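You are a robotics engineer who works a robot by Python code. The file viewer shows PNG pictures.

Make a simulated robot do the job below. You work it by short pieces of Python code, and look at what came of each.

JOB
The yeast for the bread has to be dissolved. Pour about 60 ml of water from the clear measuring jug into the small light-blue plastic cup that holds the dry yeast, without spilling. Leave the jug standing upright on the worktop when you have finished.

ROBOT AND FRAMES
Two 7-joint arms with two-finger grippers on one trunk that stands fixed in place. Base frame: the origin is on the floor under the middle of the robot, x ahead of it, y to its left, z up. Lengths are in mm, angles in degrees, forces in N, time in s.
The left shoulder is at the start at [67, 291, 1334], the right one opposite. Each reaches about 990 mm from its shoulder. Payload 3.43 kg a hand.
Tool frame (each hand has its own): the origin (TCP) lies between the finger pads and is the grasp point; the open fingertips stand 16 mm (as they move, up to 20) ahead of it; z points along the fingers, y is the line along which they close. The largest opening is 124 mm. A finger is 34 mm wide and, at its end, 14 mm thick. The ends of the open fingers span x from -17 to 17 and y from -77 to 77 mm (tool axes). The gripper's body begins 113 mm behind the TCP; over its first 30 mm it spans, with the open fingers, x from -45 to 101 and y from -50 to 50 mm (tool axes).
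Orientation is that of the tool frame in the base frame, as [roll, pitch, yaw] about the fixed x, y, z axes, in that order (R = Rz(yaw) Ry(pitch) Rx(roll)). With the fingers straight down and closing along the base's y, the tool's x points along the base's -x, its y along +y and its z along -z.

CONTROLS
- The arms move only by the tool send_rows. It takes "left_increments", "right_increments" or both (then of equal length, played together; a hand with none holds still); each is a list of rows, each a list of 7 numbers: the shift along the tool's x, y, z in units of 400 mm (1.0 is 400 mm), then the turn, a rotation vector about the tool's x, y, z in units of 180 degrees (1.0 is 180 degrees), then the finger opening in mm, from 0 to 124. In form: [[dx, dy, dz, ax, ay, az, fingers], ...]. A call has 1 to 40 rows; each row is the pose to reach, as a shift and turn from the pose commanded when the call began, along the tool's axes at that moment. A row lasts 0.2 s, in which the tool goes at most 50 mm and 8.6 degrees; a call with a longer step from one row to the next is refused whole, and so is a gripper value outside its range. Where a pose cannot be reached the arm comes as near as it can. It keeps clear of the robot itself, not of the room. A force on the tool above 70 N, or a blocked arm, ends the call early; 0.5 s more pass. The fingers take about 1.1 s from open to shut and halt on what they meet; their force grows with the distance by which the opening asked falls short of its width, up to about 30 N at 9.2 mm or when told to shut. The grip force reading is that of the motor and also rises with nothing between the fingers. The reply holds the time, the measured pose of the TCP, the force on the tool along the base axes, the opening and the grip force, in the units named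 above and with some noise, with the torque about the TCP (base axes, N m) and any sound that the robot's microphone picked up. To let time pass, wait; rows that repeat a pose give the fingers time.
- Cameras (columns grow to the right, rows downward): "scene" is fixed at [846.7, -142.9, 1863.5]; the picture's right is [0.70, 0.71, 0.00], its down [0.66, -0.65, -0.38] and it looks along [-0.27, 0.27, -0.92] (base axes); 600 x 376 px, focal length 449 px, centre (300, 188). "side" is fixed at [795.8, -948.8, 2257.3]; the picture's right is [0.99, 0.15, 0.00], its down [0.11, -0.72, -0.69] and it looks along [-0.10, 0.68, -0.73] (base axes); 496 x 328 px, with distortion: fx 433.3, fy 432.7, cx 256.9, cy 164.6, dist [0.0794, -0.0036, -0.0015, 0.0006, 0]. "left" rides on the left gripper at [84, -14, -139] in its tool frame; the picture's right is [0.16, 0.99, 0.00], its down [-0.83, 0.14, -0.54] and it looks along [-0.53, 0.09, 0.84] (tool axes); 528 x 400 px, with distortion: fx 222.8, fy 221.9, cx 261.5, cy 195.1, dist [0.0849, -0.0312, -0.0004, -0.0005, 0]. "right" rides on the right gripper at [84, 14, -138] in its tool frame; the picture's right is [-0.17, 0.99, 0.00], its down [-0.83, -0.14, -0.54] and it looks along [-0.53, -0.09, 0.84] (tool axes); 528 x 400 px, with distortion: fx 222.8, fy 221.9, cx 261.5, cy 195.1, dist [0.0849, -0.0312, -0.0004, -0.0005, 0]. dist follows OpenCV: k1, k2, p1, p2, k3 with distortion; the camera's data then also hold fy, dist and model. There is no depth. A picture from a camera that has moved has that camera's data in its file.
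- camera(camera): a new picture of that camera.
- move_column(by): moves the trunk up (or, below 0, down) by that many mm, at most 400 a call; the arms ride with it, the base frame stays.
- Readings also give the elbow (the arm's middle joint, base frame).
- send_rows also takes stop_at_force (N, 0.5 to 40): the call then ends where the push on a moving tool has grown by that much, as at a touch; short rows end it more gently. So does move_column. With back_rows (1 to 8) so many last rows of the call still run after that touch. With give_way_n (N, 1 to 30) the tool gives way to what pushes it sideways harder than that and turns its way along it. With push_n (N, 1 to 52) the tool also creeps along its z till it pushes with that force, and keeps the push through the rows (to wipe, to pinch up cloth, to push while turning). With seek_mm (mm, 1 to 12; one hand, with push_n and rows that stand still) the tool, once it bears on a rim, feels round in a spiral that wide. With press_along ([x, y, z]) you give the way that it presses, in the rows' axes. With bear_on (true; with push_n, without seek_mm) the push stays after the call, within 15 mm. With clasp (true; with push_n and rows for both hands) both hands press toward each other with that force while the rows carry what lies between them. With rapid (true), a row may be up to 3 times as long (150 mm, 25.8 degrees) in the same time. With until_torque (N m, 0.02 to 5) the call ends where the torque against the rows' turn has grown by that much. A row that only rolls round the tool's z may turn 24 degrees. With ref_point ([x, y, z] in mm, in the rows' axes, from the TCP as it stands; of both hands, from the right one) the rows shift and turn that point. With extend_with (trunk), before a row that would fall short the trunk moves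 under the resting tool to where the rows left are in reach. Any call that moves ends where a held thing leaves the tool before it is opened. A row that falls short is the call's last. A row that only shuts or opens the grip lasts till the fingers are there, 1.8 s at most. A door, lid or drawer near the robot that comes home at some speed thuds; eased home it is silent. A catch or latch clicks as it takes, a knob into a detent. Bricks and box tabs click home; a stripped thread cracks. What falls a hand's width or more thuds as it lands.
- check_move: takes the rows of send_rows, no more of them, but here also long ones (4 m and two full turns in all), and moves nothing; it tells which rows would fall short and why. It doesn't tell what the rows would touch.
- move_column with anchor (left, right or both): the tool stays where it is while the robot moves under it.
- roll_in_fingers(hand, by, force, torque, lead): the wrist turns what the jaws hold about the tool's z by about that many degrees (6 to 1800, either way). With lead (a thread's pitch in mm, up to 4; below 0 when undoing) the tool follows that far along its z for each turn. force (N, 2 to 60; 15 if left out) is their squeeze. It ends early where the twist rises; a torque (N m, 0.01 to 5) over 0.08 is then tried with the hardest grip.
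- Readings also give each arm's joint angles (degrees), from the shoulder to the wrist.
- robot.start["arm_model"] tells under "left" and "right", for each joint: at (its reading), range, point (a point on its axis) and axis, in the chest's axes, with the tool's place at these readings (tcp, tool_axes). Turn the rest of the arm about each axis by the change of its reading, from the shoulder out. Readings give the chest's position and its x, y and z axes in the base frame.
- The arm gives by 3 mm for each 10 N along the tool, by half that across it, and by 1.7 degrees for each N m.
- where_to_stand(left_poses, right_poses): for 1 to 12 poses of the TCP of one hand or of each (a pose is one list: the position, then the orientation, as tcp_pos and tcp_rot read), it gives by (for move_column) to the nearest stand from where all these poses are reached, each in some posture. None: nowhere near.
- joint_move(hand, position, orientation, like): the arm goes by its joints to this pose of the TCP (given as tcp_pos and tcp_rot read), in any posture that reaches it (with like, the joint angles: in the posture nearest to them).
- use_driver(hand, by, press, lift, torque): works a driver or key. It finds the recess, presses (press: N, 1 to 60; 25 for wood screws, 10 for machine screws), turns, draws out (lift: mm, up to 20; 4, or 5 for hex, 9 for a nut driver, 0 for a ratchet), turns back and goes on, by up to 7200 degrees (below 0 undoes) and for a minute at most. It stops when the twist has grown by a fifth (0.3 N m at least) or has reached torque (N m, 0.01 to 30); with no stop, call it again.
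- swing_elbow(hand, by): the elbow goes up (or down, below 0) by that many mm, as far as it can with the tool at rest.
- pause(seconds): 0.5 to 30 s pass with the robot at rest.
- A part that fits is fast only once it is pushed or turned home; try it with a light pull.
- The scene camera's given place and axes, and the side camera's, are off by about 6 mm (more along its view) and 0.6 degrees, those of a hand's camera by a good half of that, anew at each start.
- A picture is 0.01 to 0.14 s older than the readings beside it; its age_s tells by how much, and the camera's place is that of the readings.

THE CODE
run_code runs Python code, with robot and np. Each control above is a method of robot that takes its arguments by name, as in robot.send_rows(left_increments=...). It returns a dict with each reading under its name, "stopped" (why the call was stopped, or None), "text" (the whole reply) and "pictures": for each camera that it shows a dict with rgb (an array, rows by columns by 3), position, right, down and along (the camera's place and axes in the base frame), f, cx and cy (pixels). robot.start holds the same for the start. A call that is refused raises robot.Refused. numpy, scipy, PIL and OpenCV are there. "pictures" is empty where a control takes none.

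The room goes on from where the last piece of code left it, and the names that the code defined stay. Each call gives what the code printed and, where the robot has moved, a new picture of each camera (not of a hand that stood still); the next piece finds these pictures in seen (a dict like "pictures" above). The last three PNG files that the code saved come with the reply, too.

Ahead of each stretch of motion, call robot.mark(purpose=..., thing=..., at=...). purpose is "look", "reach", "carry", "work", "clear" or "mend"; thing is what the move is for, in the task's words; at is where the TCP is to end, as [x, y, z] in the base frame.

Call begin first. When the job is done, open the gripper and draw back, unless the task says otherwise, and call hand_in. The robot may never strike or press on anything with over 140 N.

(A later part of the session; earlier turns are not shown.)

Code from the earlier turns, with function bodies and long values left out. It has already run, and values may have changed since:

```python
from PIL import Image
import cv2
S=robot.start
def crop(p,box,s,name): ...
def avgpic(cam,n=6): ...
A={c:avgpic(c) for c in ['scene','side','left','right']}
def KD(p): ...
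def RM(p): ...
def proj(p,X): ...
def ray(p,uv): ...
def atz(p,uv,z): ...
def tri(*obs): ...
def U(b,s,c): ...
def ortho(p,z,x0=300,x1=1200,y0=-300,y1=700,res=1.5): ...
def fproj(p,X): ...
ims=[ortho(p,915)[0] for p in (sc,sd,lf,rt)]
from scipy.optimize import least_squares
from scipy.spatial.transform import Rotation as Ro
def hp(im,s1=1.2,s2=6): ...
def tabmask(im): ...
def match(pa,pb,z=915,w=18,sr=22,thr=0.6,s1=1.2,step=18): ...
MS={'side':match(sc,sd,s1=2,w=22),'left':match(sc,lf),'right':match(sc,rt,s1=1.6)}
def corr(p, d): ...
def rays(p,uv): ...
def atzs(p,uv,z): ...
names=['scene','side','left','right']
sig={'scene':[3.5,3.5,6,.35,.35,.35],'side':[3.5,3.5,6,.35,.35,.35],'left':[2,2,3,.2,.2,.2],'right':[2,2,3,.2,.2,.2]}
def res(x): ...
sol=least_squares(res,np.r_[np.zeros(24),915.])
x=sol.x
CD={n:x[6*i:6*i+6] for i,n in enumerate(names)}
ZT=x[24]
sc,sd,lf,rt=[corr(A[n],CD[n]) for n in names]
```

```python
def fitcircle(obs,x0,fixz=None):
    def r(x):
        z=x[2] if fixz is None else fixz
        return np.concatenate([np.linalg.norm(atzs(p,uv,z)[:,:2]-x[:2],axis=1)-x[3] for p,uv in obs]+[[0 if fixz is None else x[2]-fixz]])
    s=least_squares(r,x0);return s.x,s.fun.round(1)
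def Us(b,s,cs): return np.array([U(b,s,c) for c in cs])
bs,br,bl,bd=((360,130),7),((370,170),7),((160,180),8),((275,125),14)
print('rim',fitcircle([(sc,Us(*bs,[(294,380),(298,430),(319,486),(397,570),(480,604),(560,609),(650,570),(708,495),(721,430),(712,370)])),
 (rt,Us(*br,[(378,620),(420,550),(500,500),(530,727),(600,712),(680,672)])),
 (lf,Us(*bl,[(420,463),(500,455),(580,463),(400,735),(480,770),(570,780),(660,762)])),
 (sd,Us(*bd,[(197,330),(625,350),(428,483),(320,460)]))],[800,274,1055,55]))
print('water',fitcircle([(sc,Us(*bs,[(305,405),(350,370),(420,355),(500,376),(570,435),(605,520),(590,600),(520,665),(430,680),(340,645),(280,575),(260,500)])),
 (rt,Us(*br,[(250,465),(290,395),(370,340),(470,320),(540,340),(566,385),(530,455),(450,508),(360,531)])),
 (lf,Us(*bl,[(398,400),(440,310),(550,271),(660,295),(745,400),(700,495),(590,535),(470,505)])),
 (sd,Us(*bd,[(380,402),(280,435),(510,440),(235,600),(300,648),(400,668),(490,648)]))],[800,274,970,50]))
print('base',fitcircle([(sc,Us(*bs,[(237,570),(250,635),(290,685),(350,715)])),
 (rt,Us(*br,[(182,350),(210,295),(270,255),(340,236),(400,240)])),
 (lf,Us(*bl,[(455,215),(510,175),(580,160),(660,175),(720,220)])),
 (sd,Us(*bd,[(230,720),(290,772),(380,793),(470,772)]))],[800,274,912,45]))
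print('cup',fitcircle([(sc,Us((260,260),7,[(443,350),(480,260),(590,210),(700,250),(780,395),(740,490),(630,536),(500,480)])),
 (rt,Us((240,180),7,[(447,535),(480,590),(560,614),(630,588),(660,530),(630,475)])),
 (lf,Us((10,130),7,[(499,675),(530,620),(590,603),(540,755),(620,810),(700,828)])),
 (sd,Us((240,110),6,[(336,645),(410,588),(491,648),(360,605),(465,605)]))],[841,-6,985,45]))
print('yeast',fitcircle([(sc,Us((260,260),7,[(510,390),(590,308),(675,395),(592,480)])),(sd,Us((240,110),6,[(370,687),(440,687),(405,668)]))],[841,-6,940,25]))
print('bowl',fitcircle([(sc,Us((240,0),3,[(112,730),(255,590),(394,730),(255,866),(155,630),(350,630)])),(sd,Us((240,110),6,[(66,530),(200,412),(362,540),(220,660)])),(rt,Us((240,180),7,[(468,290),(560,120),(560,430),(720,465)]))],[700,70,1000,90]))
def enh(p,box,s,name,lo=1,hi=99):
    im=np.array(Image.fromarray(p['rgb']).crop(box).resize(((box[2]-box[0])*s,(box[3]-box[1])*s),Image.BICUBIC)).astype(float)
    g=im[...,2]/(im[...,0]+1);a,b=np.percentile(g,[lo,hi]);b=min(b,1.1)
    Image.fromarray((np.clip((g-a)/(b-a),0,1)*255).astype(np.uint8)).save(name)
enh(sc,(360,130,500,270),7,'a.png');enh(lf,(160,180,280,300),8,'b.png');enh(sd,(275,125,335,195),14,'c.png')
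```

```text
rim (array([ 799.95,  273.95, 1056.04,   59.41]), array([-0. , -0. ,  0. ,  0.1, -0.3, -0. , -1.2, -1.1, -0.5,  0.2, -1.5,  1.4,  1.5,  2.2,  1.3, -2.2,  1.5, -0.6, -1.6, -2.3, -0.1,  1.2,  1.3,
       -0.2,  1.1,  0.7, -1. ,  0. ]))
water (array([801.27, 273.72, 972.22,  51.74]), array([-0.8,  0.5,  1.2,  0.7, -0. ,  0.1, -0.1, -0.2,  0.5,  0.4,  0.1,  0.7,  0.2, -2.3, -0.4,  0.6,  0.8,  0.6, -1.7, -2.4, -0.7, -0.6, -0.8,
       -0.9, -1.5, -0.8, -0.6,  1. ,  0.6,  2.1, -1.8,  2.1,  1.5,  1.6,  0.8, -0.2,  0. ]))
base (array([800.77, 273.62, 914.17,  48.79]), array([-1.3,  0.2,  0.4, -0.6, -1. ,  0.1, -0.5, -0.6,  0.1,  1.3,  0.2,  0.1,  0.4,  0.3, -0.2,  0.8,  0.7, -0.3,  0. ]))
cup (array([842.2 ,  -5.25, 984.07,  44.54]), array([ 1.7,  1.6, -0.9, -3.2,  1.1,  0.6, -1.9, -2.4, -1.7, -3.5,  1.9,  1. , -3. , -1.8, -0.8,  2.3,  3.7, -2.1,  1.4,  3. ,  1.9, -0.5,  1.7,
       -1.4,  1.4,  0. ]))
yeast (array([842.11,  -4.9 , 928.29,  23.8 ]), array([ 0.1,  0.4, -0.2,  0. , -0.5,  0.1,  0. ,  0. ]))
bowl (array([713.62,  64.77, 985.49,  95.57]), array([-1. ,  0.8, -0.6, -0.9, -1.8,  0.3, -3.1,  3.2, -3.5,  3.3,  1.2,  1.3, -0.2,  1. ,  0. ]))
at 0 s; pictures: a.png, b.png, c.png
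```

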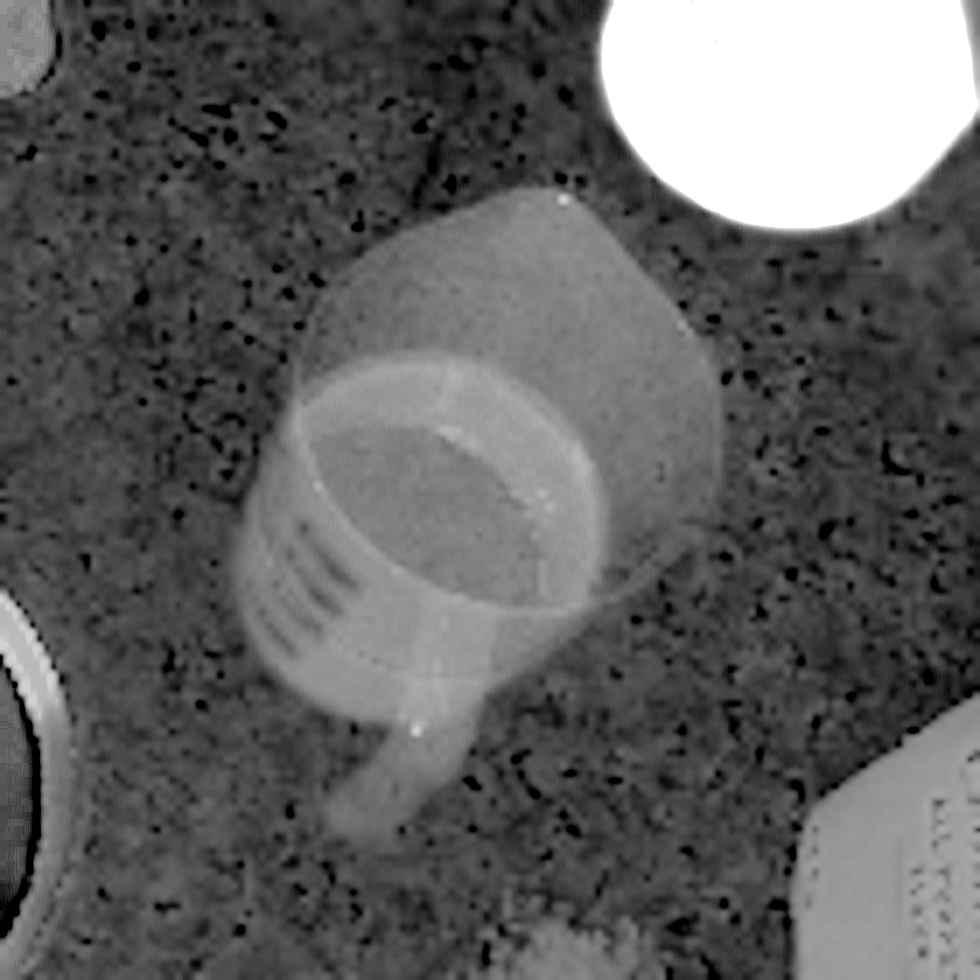

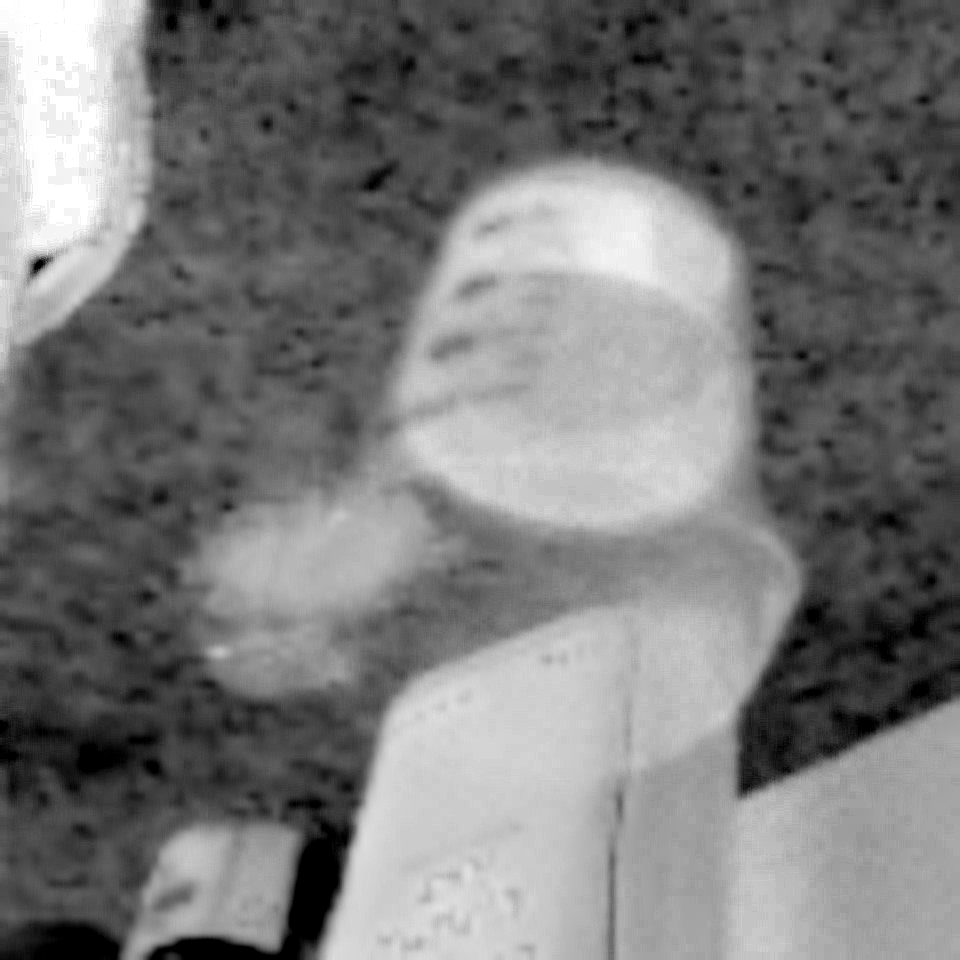

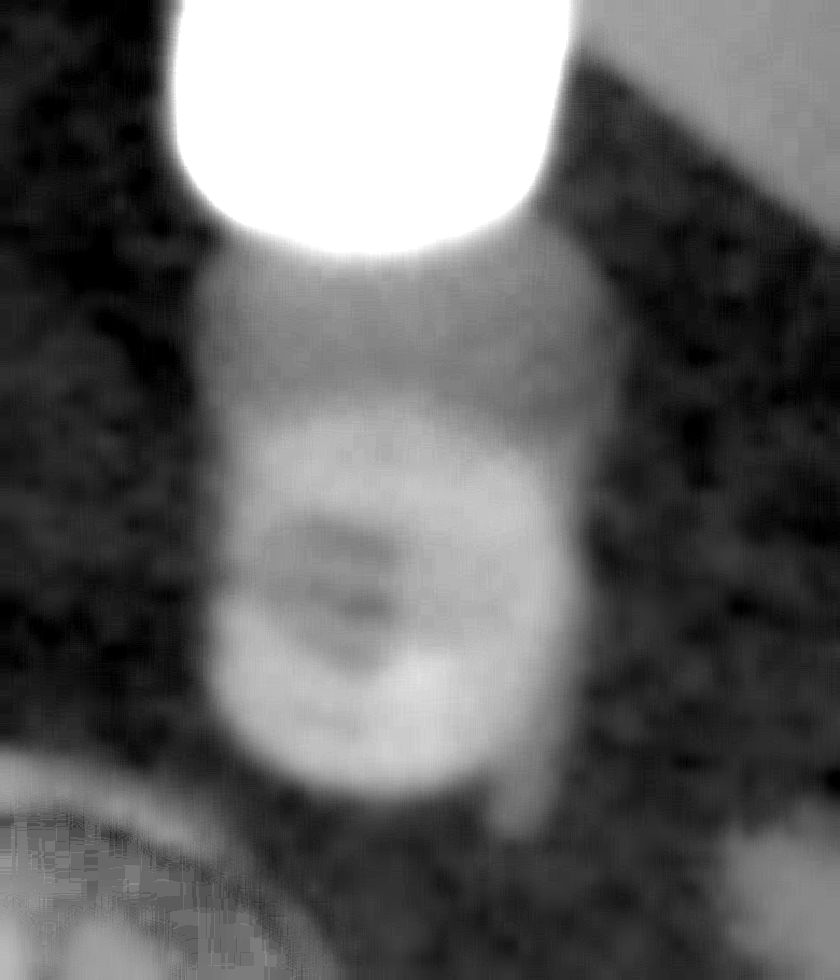

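```python
crop(sc,(20,30,180,180),6,'a.png')
crop(lf,(40,120,480,400),3,'b.png')
crop(sd,(130,40,260,200),7,'c.png')
JC=np.array([800.5,273.8])
def onplane(p,uv,P0,n):
    o,d=ray(p,uv);return o+d*((P0-o)@n)/(d@n)
print('handle end',tri((sc,U(*bs,(358,830))),(sd,U(*bd,(517,832))),(lf,U(*bl,(295,405)))))
print('handle knee',tri((sc,U(*bs,(440,735))),(sd,U(*bd,(550,605))),(lf,U(*bl,(212,650)))))
print('handle root',atz(sc,U(*bs,(460,602)),1056))
print('spout',atzs(sc,Us(*bs,[(340,275),(400,238),(470,208),(510,190),(545,187),(580,205),(620,255),(680,322)]),1056))
```

```text
handle end (array([845.34, 189.85, 942.43]), [array([-1.7,  0.4]), array([-0.1,  0.1]), array([1.2, 1.2])])
handle knee (array([ 845.43,  190.82, 1038.44]), [array([-1.5,  0.9]), array([-0.1, -0.1]), array([1.1, 0.8])])
handle root [ 826.48  220.02 1056.  ]
spout [[ 740.88  272.25 1056.  ]
 [ 745.52  293.28 1056.  ]
 [ 753.62  314.82 1056.  ]
 [ 758.12  327.42 1056.  ]
 [ 764.6   335.29 1056.  ]
 [ 775.25  337.87 1056.  ]
 [ 793.06  333.44 1056.  ]
 [ 817.85  328.87 1056.  ]]
at 0 s; pictures: a.png, b.png, c.png
```

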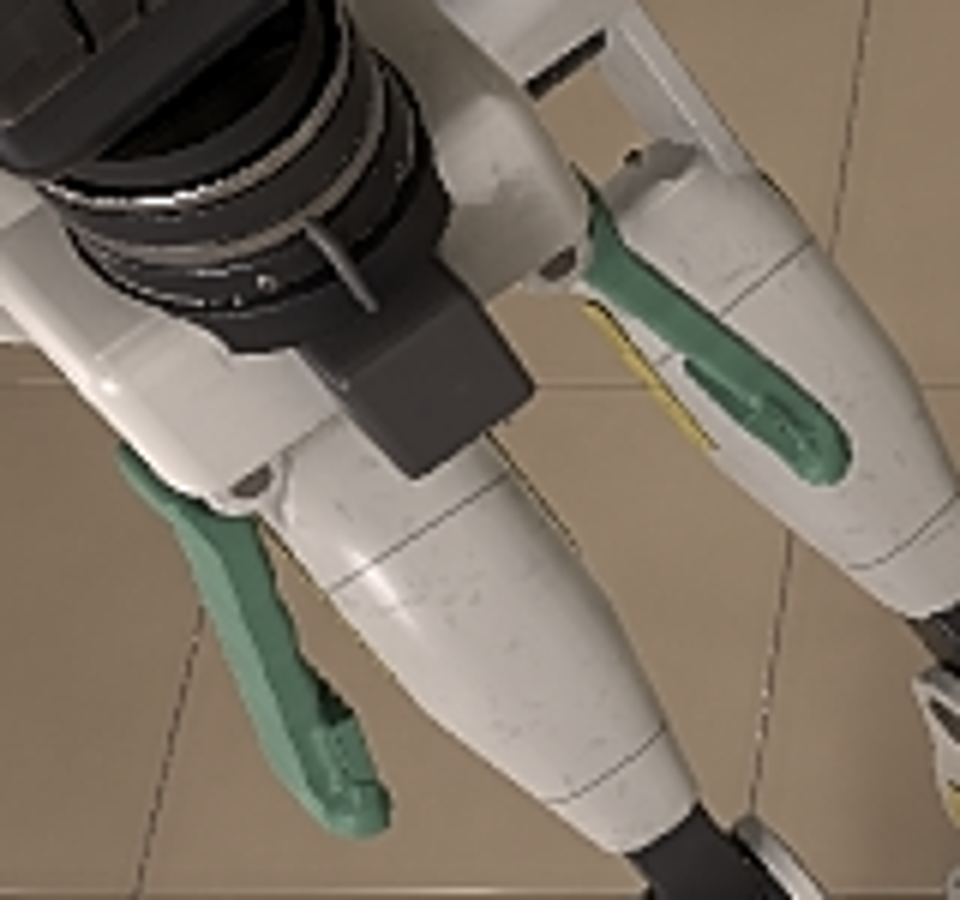

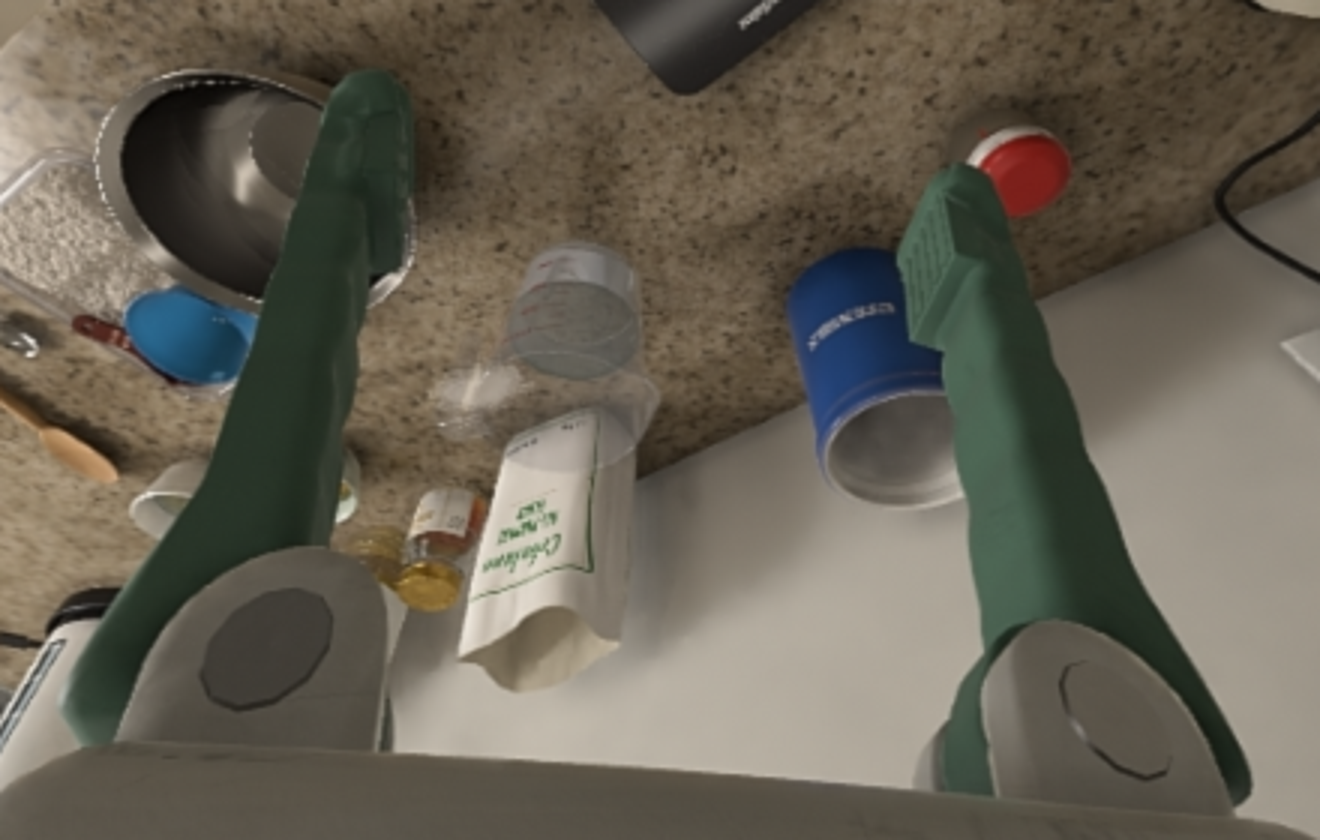

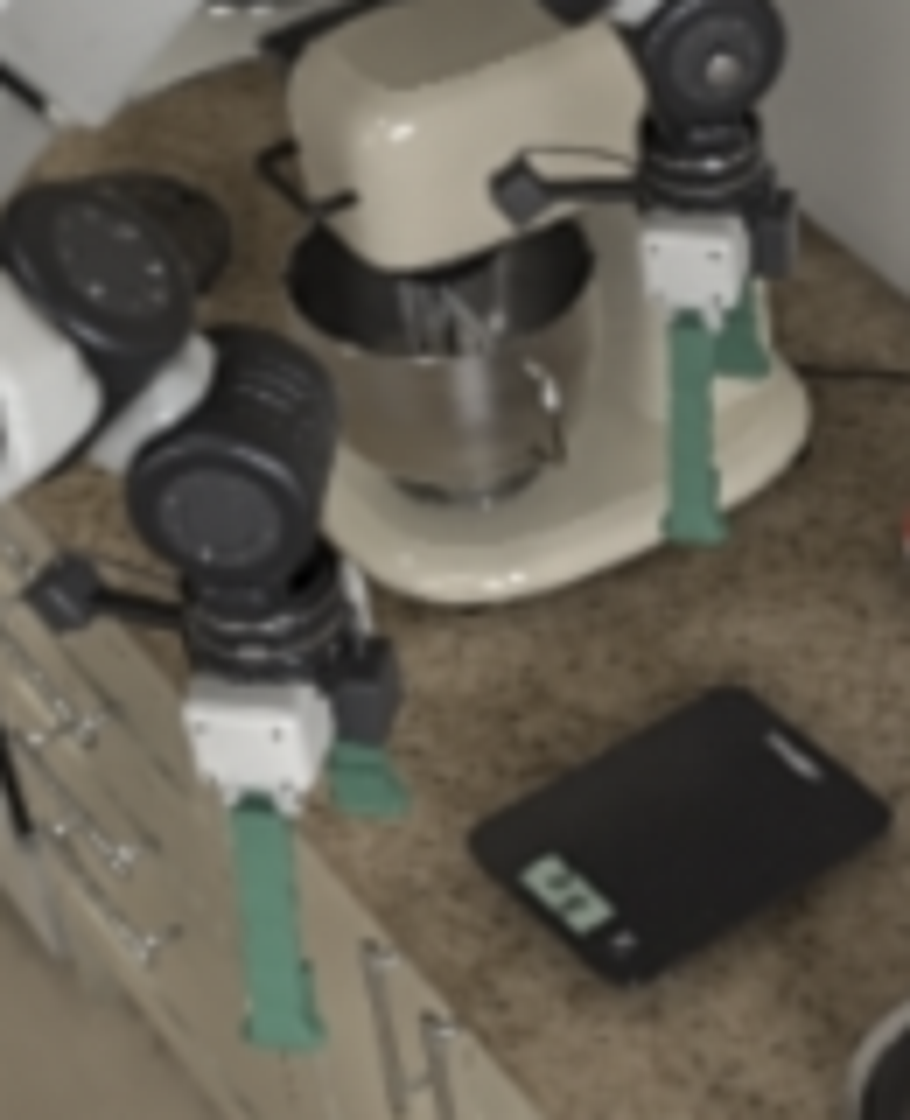

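```python
def pose(r,h): return np.array(r[h+'_tcp_pos'],float),Ro.from_euler('xyz',r[h+'_tcp_rot'],degrees=True).as_matrix()
def intool(p,P,R):
    q=dict(p);q['position']=R.T@(p['position']-P)
    for k in ['right','down','along']:q[k]=R.T@p[k]
    return q
P0,R0=pose(S,'left');lt=intool(lf,P0,R0)
def gam(p,box,s,name,g=0.6):
    im=Image.fromarray((255*(p['rgb']/255.)**g).astype(np.uint8)).crop(box); im.resize((im.width*s,im.height*s),Image.BICUBIC).save(name)
gam(lf,(325,165,400,250),11,'a.png');gam(lf,(120,135,195,225),11,'b.png');gam(sc,(295,0,385,80),11,'c.png')
ex=np.array([1.,0,0])
for c,xx in [((957,250),17),((945,190),17),((918,345),-17),((898,258),-17),((268,648),22),((1115,720),22)]:
    print(c,onplane(lt,U((40,120),3,c),ex*xx,ex))
```

```text
(957, 250) [ 17.    53.57 -28.32]
(945, 190) [17.   60.67 -2.62]
(918, 345) [-17.    62.54 -17.31]
(898, 258) [-17.    69.18  19.7 ]
(268, 648) [  22.    -35.21 -109.44]
(1115, 720) [  22.     33.21 -109.44]
at 0 s; pictures: a.png, b.png, c.png
```

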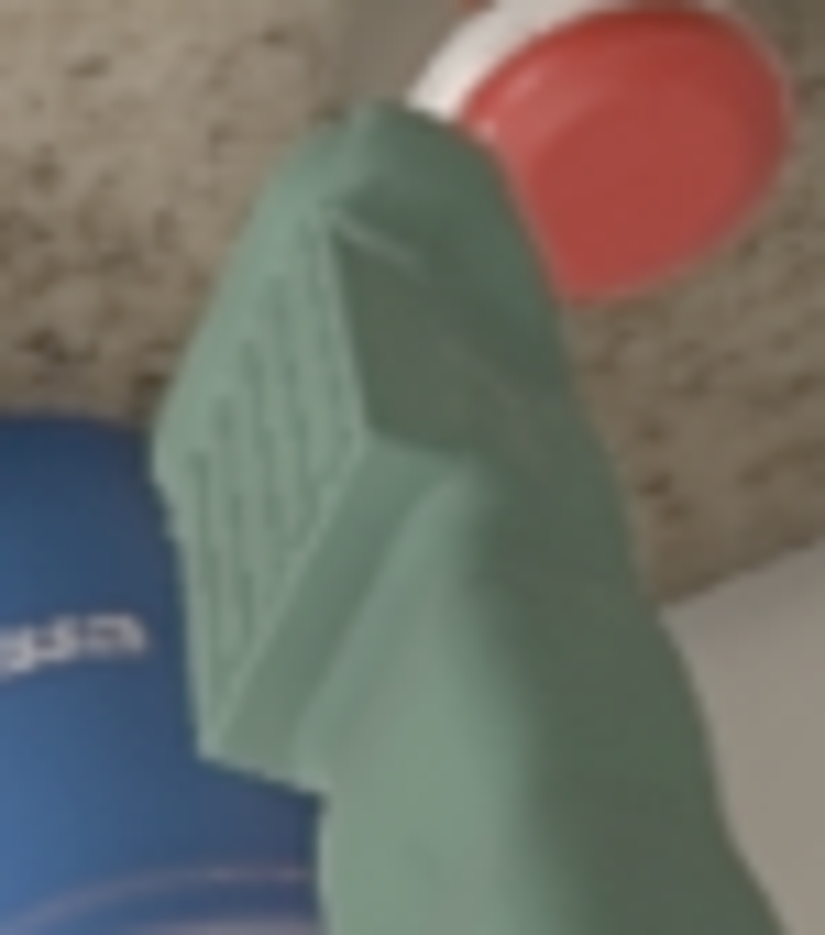

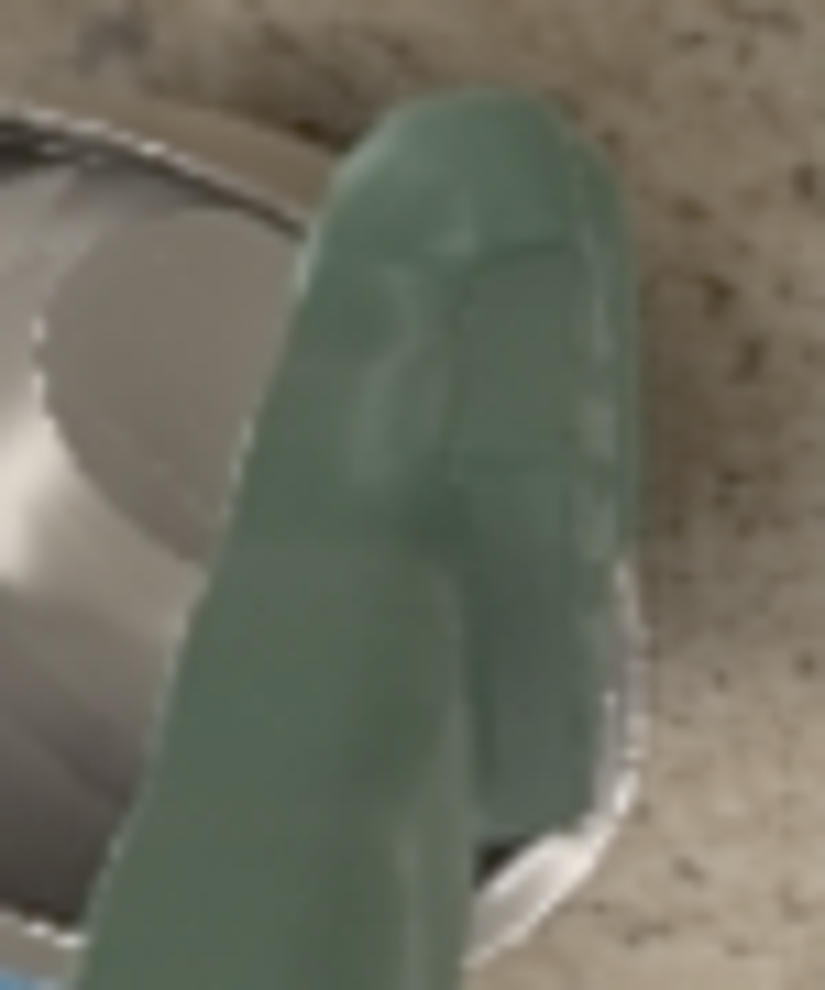

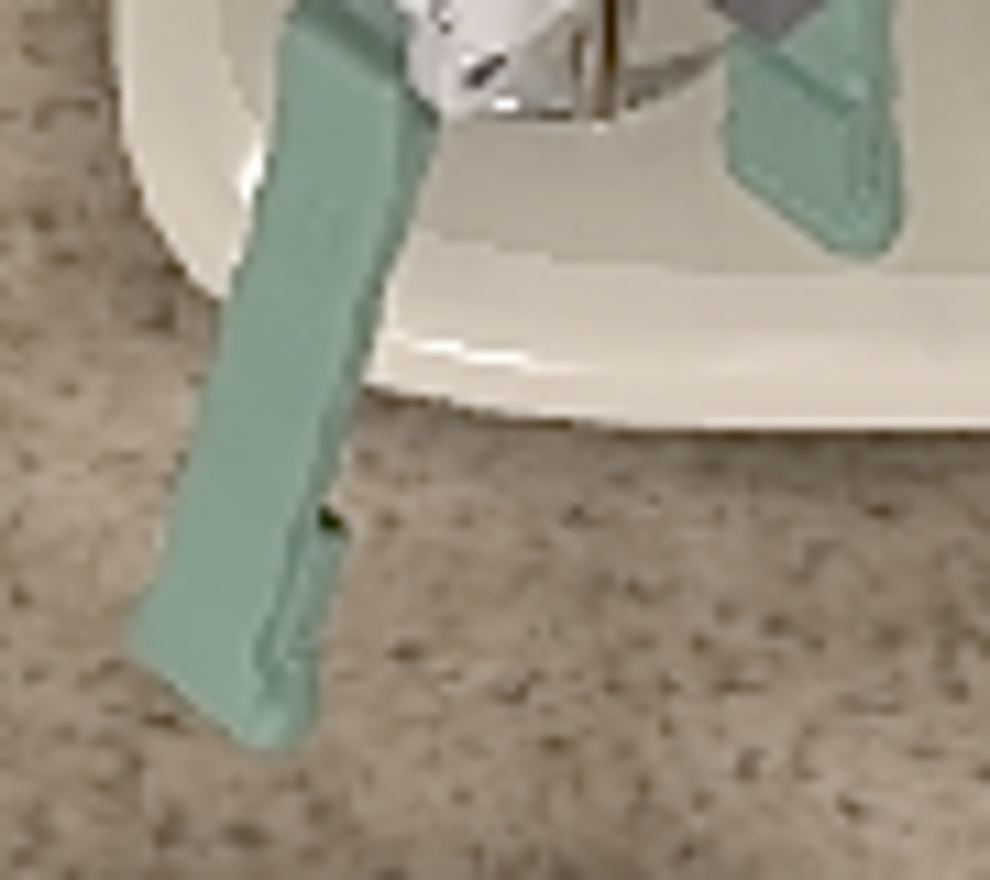

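```python
AM=S['arm_model']
def fk(h,q,r=S,full=False):
    m=AM[h];Rc=np.array(r['chest axes']).T;pc=np.array(r['chest position'])
    R=np.eye(3);t=np.zeros(3);pts=[];axs=[]
    for i in range(7):
        p=np.array(m['point'][i]);a=np.array(m['axis'][i]);a=a/np.linalg.norm(a)
        pts.append(Rc@(R@p+t)+pc);axs.append(Rc@R@a)
        Q=Ro.from_rotvec(a*np.radians(q[i]-m['at'][i])).as_matrix()
        t=R@(p-Q@p)+t;R=R@Q
    P=Rc@(R@np.array(m['tcp'])+t)+pc;RR=Rc@R@np.array(m['tool_axes']).T
    return (P,RR,np.array(pts),np.array(axs)) if full else (P,RR)
print(fk('left',S['left_joint angles'],full=True)[:3])
for q4 in [2,20,40,60,80,104]:
    q=list(S['left_joint angles']);q[3]=q4;q[4]=0;pts=fk('left',q,full=True)[2];print(q4,np.linalg.norm(pts[5]-pts[1]))
def Rtool(az,pitch):
    a,p=np.radians([az,pitch]);z=np.array([np.cos(a)*np.cos(p),np.sin(a)*np.cos(p),-np.sin(p)])
    y=np.array([np.sin(a),-np.cos(a),0]);return np.c_[np.cross(y,z),y,z]
def eul(R): return Ro.from_matrix(R).as_euler('xyz',degrees=True)
for h in ['left','right']:
  for az,pt in [(28,25),(45,30)]:
    print(h,az,pt,robot.where_to_stand(**{h+'_poses':[[800,274,985]+eul(Rtool(az,pt)).tolist()]})['text'])
crop(sd,(0,0,496,328),3,'a.png')
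```

```text
(array([ 516.73,  297.02, 1235.27]), array([[-1., -0.,  0.],
       [-0.,  1., -0.],
       [-0., -0., -1.]]), array([[  66.56,  217.01, 1334.02],
       [  66.53,  291.91, 1334.02],
       [ 132.78,  360.12, 1399.52],
       [ 309.57,  496.06, 1553.93],
       [ 476.94,  275.79, 1546.64],
       [ 516.77,  297.05, 1480.3 ],
       [ 516.76,  297.05, 1425.29]]))
2 740.9415129378541
20 739.8783184126837
40 717.3791873422651
60 673.1217486717043
80 608.4603310793534
104 506.7675520762502
left 28 25 by: -100.0
left 45 30 by: -100.0
right 28 25 by: None
right 45 30 by: -200.0
at 0 s; pictures: scene, side, a.png
```

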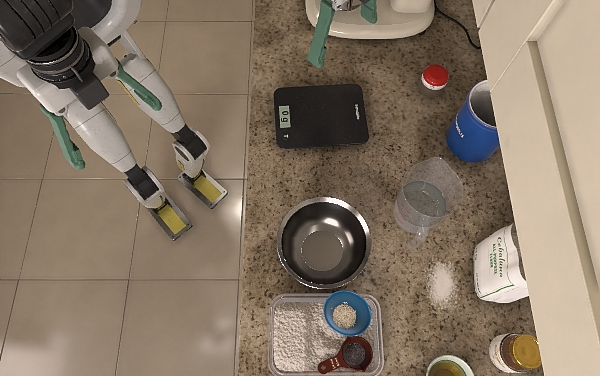

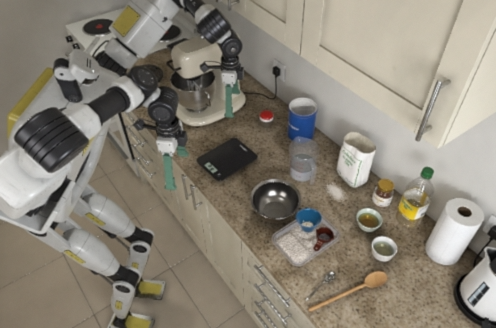

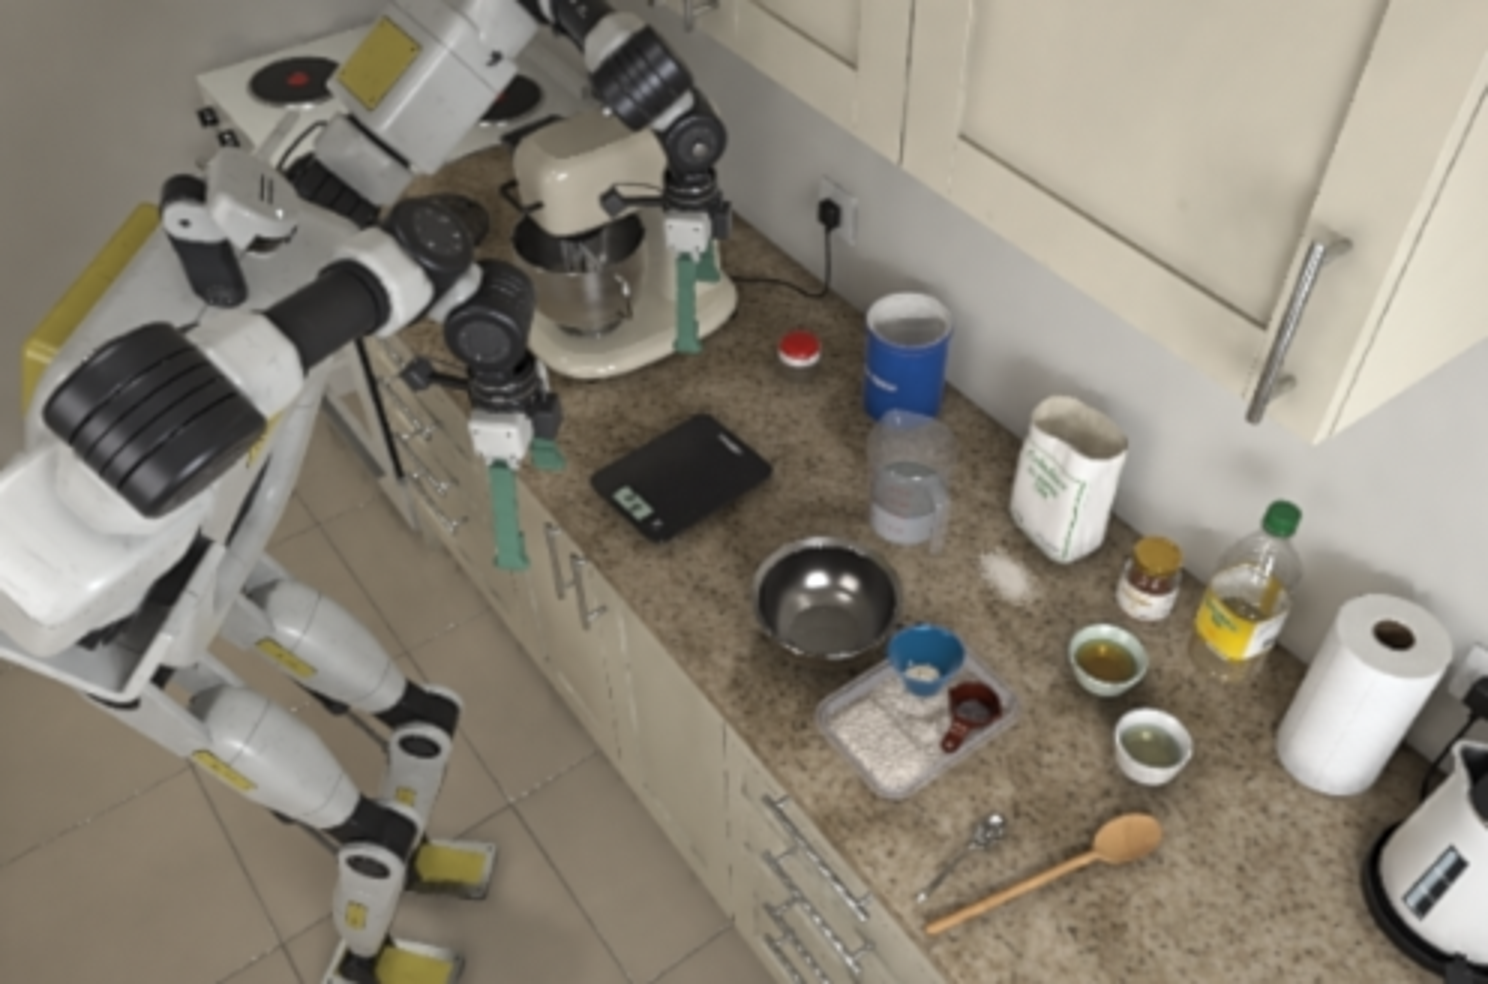

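```python
nn=np.array([.7032,.711,0]);tt=np.array([.711,-.7032,0])
X,e=tri((sd,U((0,0),3,(901,163))),(sc,U((240,0),3,(714,85))));print('cab door gap bottom',X,e,X@nn,X@tt)
NC=X@nn
for nm,c in [('corner',(1316,443)),('handle lo',(1254,418)),('handle2 lo',(690,28))]:
    Y=onplane(sd,U((0,0),3,c),nn*(NC-(30 if 'handle' in nm else 0)),nn);print(nm,Y,Y@nn,Y@tt)
for nm,p,uv,z in [('front edge',sc,(245,200),ZT),('wall',sd,(325,134),ZT),('mixer base side',sc,(375,39),ZT+15),('mixer base front',sc,(305,0),ZT+15),('mixer base back',sc,(434,10),ZT+15),('mixer bowl foot',sd,(197,108),ZT+40)]:
    Y=atz(p,uv,z);print(nm,Y,Y@nn,Y@tt)
TM=Y@tt
for nm,c in [('head front top',(540,155)),('head top',(610,125)),('bowl rim c',(578,235))]:
    Y=onplane(sd,U((0,0),3,c),tt*TM,tt);print(nm,Y,Y@nn,Y@tt)
print('scoop handle',tri((sc,U((260,260),7,(443,753))),(sd,U((240,110),6,(460,826))),(rt,U((240,180),7,(305,553))),(lf,U((10,130),7,(405,686)))))
print('scoop spout',tri((sc,U((260,260),7,(735,782))),(sd,U((240,110),6,(563,768))),(rt,U((240,180),7,(432,628))),(lf,U((10,130),7,(612,826)))))
print('tub corner',tri((sc,U((240,0),3,(100,892))),(sd,U((240,110),6,(193,770))),(rt,U((240,180),7,(320,253))),(lf,U((10,130),7,(340,276)))))
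def ik(h,P,R,q0,r=S,w=1e-3):
    rg=np.array(AM[h]['range']);q0=np.clip(q0,rg[:,0]+.01,rg[:,1]-.01)
    def f(q):
        p,Q=fk(h,q,r);return np.r_[p-P,np.degrees(Ro.from_matrix(Q@R.T).as_rotvec())*3,w*(q-q0)]
    s=least_squares(f,q0,bounds=(rg[:,0],rg[:,1]),max_nfev=60);return s.x,np.linalg.norm(s.fun[:6])
rng=np.random.default_rng(0)
for az,pt in [(28,25),(10,25)]:
    print(az,pt);out=[]
    for i in range(25):
        rg=np.array(AM['left']['range']);q,e=ik('left',np.array([800,274,985.]),Rtool(az,pt),rng.uniform(rg[:,0],rg[:,1]))
        if e<1: out.append((q,fk('left',q,full=True)[2][3]))
    for q,el in sorted(out,key=lambda a:-a[1][2]): print(q.round(),el.round(),(el@nn).round())
```

```text
cab door gap bottom [ 757.11  183.06 1534.11] [array([0., 0.]), array([-0. , -0.1])] 662.5585597837265 409.57917559208386
corner [1108.01 -163.98 1531.44] 662.5660069419386 903.1032803739962
handle lo [1058.65 -157.35 1545.83] 632.5656697419386 863.3491842197908
handle2 lo [ 506.33  388.91 1550.51] 632.5656697419387 86.52241093412104
front edge [508.84  24.94 911.45] 375.5482728115984 344.251308661456
wall [887.73 527.76 911.45] 999.4839308015528 260.0537950467981
mixer base side [421.62 565.84 926.45] 698.7943892254722 -98.13183798777938
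mixer base front [199.46 530.3  926.45] 517.305128236407 -231.0920251988156
mixer base back [469.14 752.44 926.45] 864.8798943878242 -195.55623178815188
mixer bowl foot [283.74 578.51 951.45] 610.8448599485151 -205.0637325719727
head front top [ 254.11  548.54 1267.83] 568.701165899557 -205.06603748832677
head top [ 333.72  629.04 1272.64] 681.9163896826681 -205.06603748832669
bowl rim c [ 282.67  577.43 1119.35] 609.3277724429161 -205.0660374883269
scoop handle (array([ 876.51, -106.13,  949.31]), [array([-0.5, -0.2]), array([-0.5,  0.4]), array([0.1, 0.2]), array([0.8, 0.8])])
scoop spout (array([936.67, -55.17, 947.42]), [array([-0.7, -0.7]), array([0. , 0.3]), array([-0. ,  0.3]), array([0.6, 0.3])])
tub corner (array([716.48, -83.68, 944.48]), [array([-0.3,  1. ]), array([-0.8, -0.5]), array([-0.5,  0.5]), array([1.9, 0.4])])
28 25
[ 111.   14. -118.   74.  -60.  -61.   -2.] [ 445.  361. 1296.] 569.0
[ 94.  25. -90.  79. -32. -77. -49.] [ 405.  428. 1208.] 589.0
[ 93.  26. -89.  80. -30. -78. -51.] [ 403.  429. 1205.] 589.0
[ 90.  27. -87.  81. -16. -79. -66.] [ 393.  437. 1187.] 587.0
[ 84.  26. -83.  81.  12. -79. -95.] [ 377.  435. 1155.] 575.0
[  81.   25.  -81.   80.   25.  -78. -109.] [ 371.  427. 1139.] 565.0
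[  71.   17.  -67.   75.   54.  -70. -147.] [ 348.  378. 1084.] 514.0
[  69.   16.  -64.   75.   56.  -68. -151.] [ 344.  369. 1077.] 504.0
[  68.   15.  -61.   75.   58.  -66. -154.] [ 341.  362. 1071.] 497.0
[ 54. -23.   3.  77.  47. -24. 150.] [ 272.  143. 1043.] 293.0
[  61.    6.  -45.   74.   61.  -55. -172.] [ 318.  312. 1042.] 446.0
[  61.    6.  -45.   74.   61.  -55. -172.] [ 318.  312. 1042.] 446.0
[  61.    6.  -45.   74.   61.  -55. -172.] [ 318.  312. 1042.] 446.0
[  61.    6.  -45.   74.   61.  -55. -172.] [ 318.  312. 1042.] 446.0
[ 56.  -4. -26.  74.  59. -42. 172.] [ 294.  249. 1025.] 384.0
[ 56.  -6. -23.  75.  58. -40. 169.] [ 291.  237. 1025.] 373.0
10 25
[ 115.   28. -127.   88.  -20.  -58.  -38.] [ 419.  449. 1317.] 614.0
[ 112.   30. -122.   89.  -18.  -59.  -44.] [ 413.  460. 1303.] 617.0
[ 104.   34. -111.   89.  -12.  -60.  -59.] [ 395.  482. 1264.] 621.0
[ 104.   34. -111.   89.  -12.  -60.  -59.] [ 395.  482. 1263.] 621.0
[ 91.  37. -93.  89.  -1. -61. -82.] [ 367.  496. 1202.] 611.0
[  62.   28.  -53.   88.   20.  -57. -135.] [ 300.  447. 1069.] 529.0
[ 49. -23.  14.  88.  20. -38. 145.] [ 246.  149. 1023.] 279.0
[ 49. -22.  13.  88.  21. -38. 146.] [ 245.  155. 1020.] 282.0
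[ 47.  -3. -11.  88.  26. -45. 172.] [246. 269. 993.] 364.0
[ 47.  -3. -11.  88.  26. -45. 172.] [246. 269. 993.] 364.0
[ 47.  -3. -11.  88.  26. -45. 172.] [246. 269. 993.] 364.0
at 0 s; pictures: none, as the robot has not moved
```

```python
AZS=117.5;HJ=144.6;RL=70.5
def Rz(a): return Ro.from_euler('z',a,degrees=True).as_matrix()
def Ry(a): return Ro.from_euler('y',a,degrees=True).as_matrix()
def rout(h,ph=np.pi):
    return 48.6+(59.4-48.6)*h/HJ+(RL-59.4)*np.exp(-(ph/0.33)**2)*np.clip((h-100)/(HJ-100),0,1)**1.5
g=np.random.default_rng(1).uniform([-60,-60,3],[71,60,HJ],(1500000,3));dv=131*120*(HJ-3)/len(g)/1000
gin=g[np.hypot(g[:,0],g[:,1])<rout(g[:,2],np.arctan2(g[:,1],g[:,0]))-1.5]
print('V0',(gin[:,2]<972.2-ZT).sum()*dv,'full',len(gin)*dv)
LIP=np.array([RL-1,0,HJ])
def Vkeep(th,head=0):
    up=Ry(th).T@[0,0,1];return ((gin-LIP)@up<head).sum()*dv
print([(t,round(Vkeep(t))) for t in range(48,68,2)],Vkeep(56,1)-Vkeep(56))
hh,pp=np.meshgrid(np.linspace(0,HJ,16),np.linspace(-np.pi,np.pi,49));rr=rout(hh,pp)
JUG=np.c_[(rr*np.cos(pp)).ravel(),(rr*np.sin(pp)).ravel(),hh.ravel()]
HAN=np.array([[-100,y,h] for y in(-10,10) for h in np.linspace(28,140,8)])
def box(a,b,n=5): return np.array(np.meshgrid(*[np.linspace(a[i],b[i],n) for i in range(3)])).reshape(3,-1).T
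HAND=np.vstack([box([-28,-52,-165],[28,52,-110]),box([-60,-20,-185],[0,20,-125]),box([60,-32,-165],[103,5,-120]),box([-42,-45,-290],[42,45,-165])]+[np.array([[x_,s*(55+(z_+110)/126*17),z_] for x_ in(-17,17) for z_ in np.linspace(-110,18,10)]) for s in(-1,1)])
CUP=np.array([842.2,-5.3,984.]);BOWL=np.array([713.6,64.8,986.])
def ddisc(X,c,r):
    d=np.hypot(*(X[:,:2]-c[:2]).T)-r;z=X[:,2]-c[2]
    return np.where((d<0)&(z<0),np.maximum(d,z),np.hypot(np.maximum(d,0),np.maximum(z,0))).min()
J0=np.r_[JC,ZT];RJ0=Rz(AZS)
def grasp(az,pt,h,a0=-3):
    R=Rtool(az,pt);P=J0+[a0*np.cos(np.radians(az)),a0*np.sin(np.radians(az)),h];return P,R
for az,pt in [(27.5,25),(27.5,20),(20,25)]:
    P,R=grasp(az,pt,66);Pj=RJ0.T@(P-J0);Rj=RJ0.T@R
    q,e=ik('left',P,R,np.array([108,16,-112,76,-55,-65,-10.]));print(az,pt,'grasp',q.round(),round(e,1),fk('left',q,full=True)[2][3].round(),'bowl',ddisc(HAND@R.T+P,BOWL,96).round())
    q1,e=ik('left',P-100*R[:,2],R,q);print('  pre',q1.round(),round(e,1),fk('left',q1,full=True)[2][3].round())
    for ph in [60,75,90,105]:
        RJ=Rz(ph)@Ry(60);L=CUP+Rz(ph)@[-12,0,28];J=L-RJ@LIP;Pp=J+RJ@Pj;Rp=RJ@Rj
        q2,e=ik('left',Pp,Rp,q);H=HAND@Rp.T+Pp;G=JUG@RJ.T+J
        print('  ',ph,Pp.round(),q2.round(),round(e,1),fk('left',q2,full=True)[2][3].round(),'hand-bowl',ddisc(H,BOWL,96).round(),'hand-cup',ddisc(H,CUP,47).round(),'jug-cup',ddisc(G,CUP,47).round(),'low',G[G[:,2].argmin()].round(),H[:,2].min().round())
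```

```text
V0 445.181496192 full 1242.091603776
[(48, 525), (50, 480), (52, 432), (54, 384), (56, 337), (58, 293), (60, 251), (62, 211), (64, 174), (66, 139)] 13.183571712000003
27.5 25 grasp [ 107.   17. -112.   75.  -57.  -65.   -9.] 0.0 [ 438.  378. 1275.] bowl 19.0
  pre [ 123.    1. -133.   91.  -84.  -48.   41.] 0.0 [ 451.  278. 1369.]
   60 [ 782. -103. 1033.] [ 93.  13. -97.  66.   7.  -3. -41.] 0.0 [ 422.  349. 1195.] hand-bowl 5.0 hand-cup 15.0 jug-cup 20.0 low [ 768. -133.  958.] 959.0
   75 [ 810. -115. 1033.] [  94.    7. -100.   64.   12.  -22.  -37.] 0.0 [ 426.  307. 1195.] hand-bowl 15.0 hand-cup 15.0 jug-cup 20.0 low [ 804. -148.  958.] 959.0
   90 [ 839. -120. 1033.] [ 101.   -4. -115.   55.   10.  -39.  -15.] 0.0 [ 435.  237. 1233.] hand-bowl 33.0 hand-cup 15.0 jug-cup 20.0 low [ 842. -153.  958.] 959.0
   105 [ 869. -117. 1033.] [  96.  -16. -109.   35.    4.  -45.  -14.] 0.0 [ 408.  159. 1212.] hand-bowl 49.0 hand-cup 15.0 jug-cup 20.0 low [ 880. -148.  958.] 959.0
27.5 20 grasp [ 106.   16. -114.   74.  -54.  -70.   -9.] 0.0 [ 439.  371. 1268.] bowl 9.0
  pre [ 84.  24. -77.  95. -56. -99. -34.] 0.0 [ 386.  420. 1158.]
   60 [ 782. -103. 1033.] [ 93.  13. -99.  68.  13.  -9. -42.] 0.0 [ 420.  346. 1189.] hand-bowl 2.0 hand-cup 17.0 jug-cup 20.0 low [ 768. -133.  958.] 959.0
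   75 [ 810. -115. 1033.] [  93.    5. -102.   64.   17.  -27.  -38.] 0.0 [ 424.  296. 1188.] hand-bowl 15.0 hand-cup 17.0 jug-cup 20.0 low [ 804. -148.  958.] 959.0
   90 [ 839. -120. 1033.] [  96.   -5. -109.   52.   15.  -42.  -25.] 0.0 [ 424.  226. 1205.] hand-bowl 32.0 hand-cup 17.0 jug-cup 20.0 low [ 842. -153.  958.] 959.0
   105 [ 869. -117. 1033.] [  95.  -21. -113.   26.    3.  -47.  -10.] 0.0 [ 390.  124. 1206.] hand-bowl 50.0 hand-cup 17.0 jug-cup 20.0 low [ 880. -148.  958.] 959.0
20 25 grasp [ 111.   22. -120.   82.  -42.  -63.  -19.] 0.0 [ 433.  407. 1298.] bowl 28.0
  pre [ 117.   15. -120.   97.  -84.  -64.   26.] 0.0 [ 446.  366. 1334.]
   60 [ 782. -103. 1033.] [  94.   12. -105.   61.   19.    5.  -39.] 0.0 [ 423.  338. 1193.] hand-bowl -3.0 hand-cup 12.0 jug-cup 20.0 low [ 768. -133.  958.] 960.0
   75 [ 810. -115. 1033.] [  94.    6. -108.   60.   23.  -16.  -36.] 0.0 [ 426.  300. 1194.] hand-bowl 1.0 hand-cup 12.0 jug-cup 20.0 low [ 804. -148.  958.] 960.0
   90 [ 839. -120. 1033.] [  97.   -4. -116.   52.   22.  -34.  -24.] 0.0 [ 428.  240. 1208.] hand-bowl 14.0 hand-cup 12.0 jug-cup 20.0 low [ 842. -153.  958.] 960.0
   105 [ 869. -117. 1033.] [  97.  -16. -122.   35.    8.  -44.   -6.] 0.0 [ 409.  160. 1213.] hand-bowl 32.0 hand-cup 12.0 jug-cup 20.0 low [ 880. -148.  958.] 960.0
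at 0 s; pictures: none, as the robot has not moved
```

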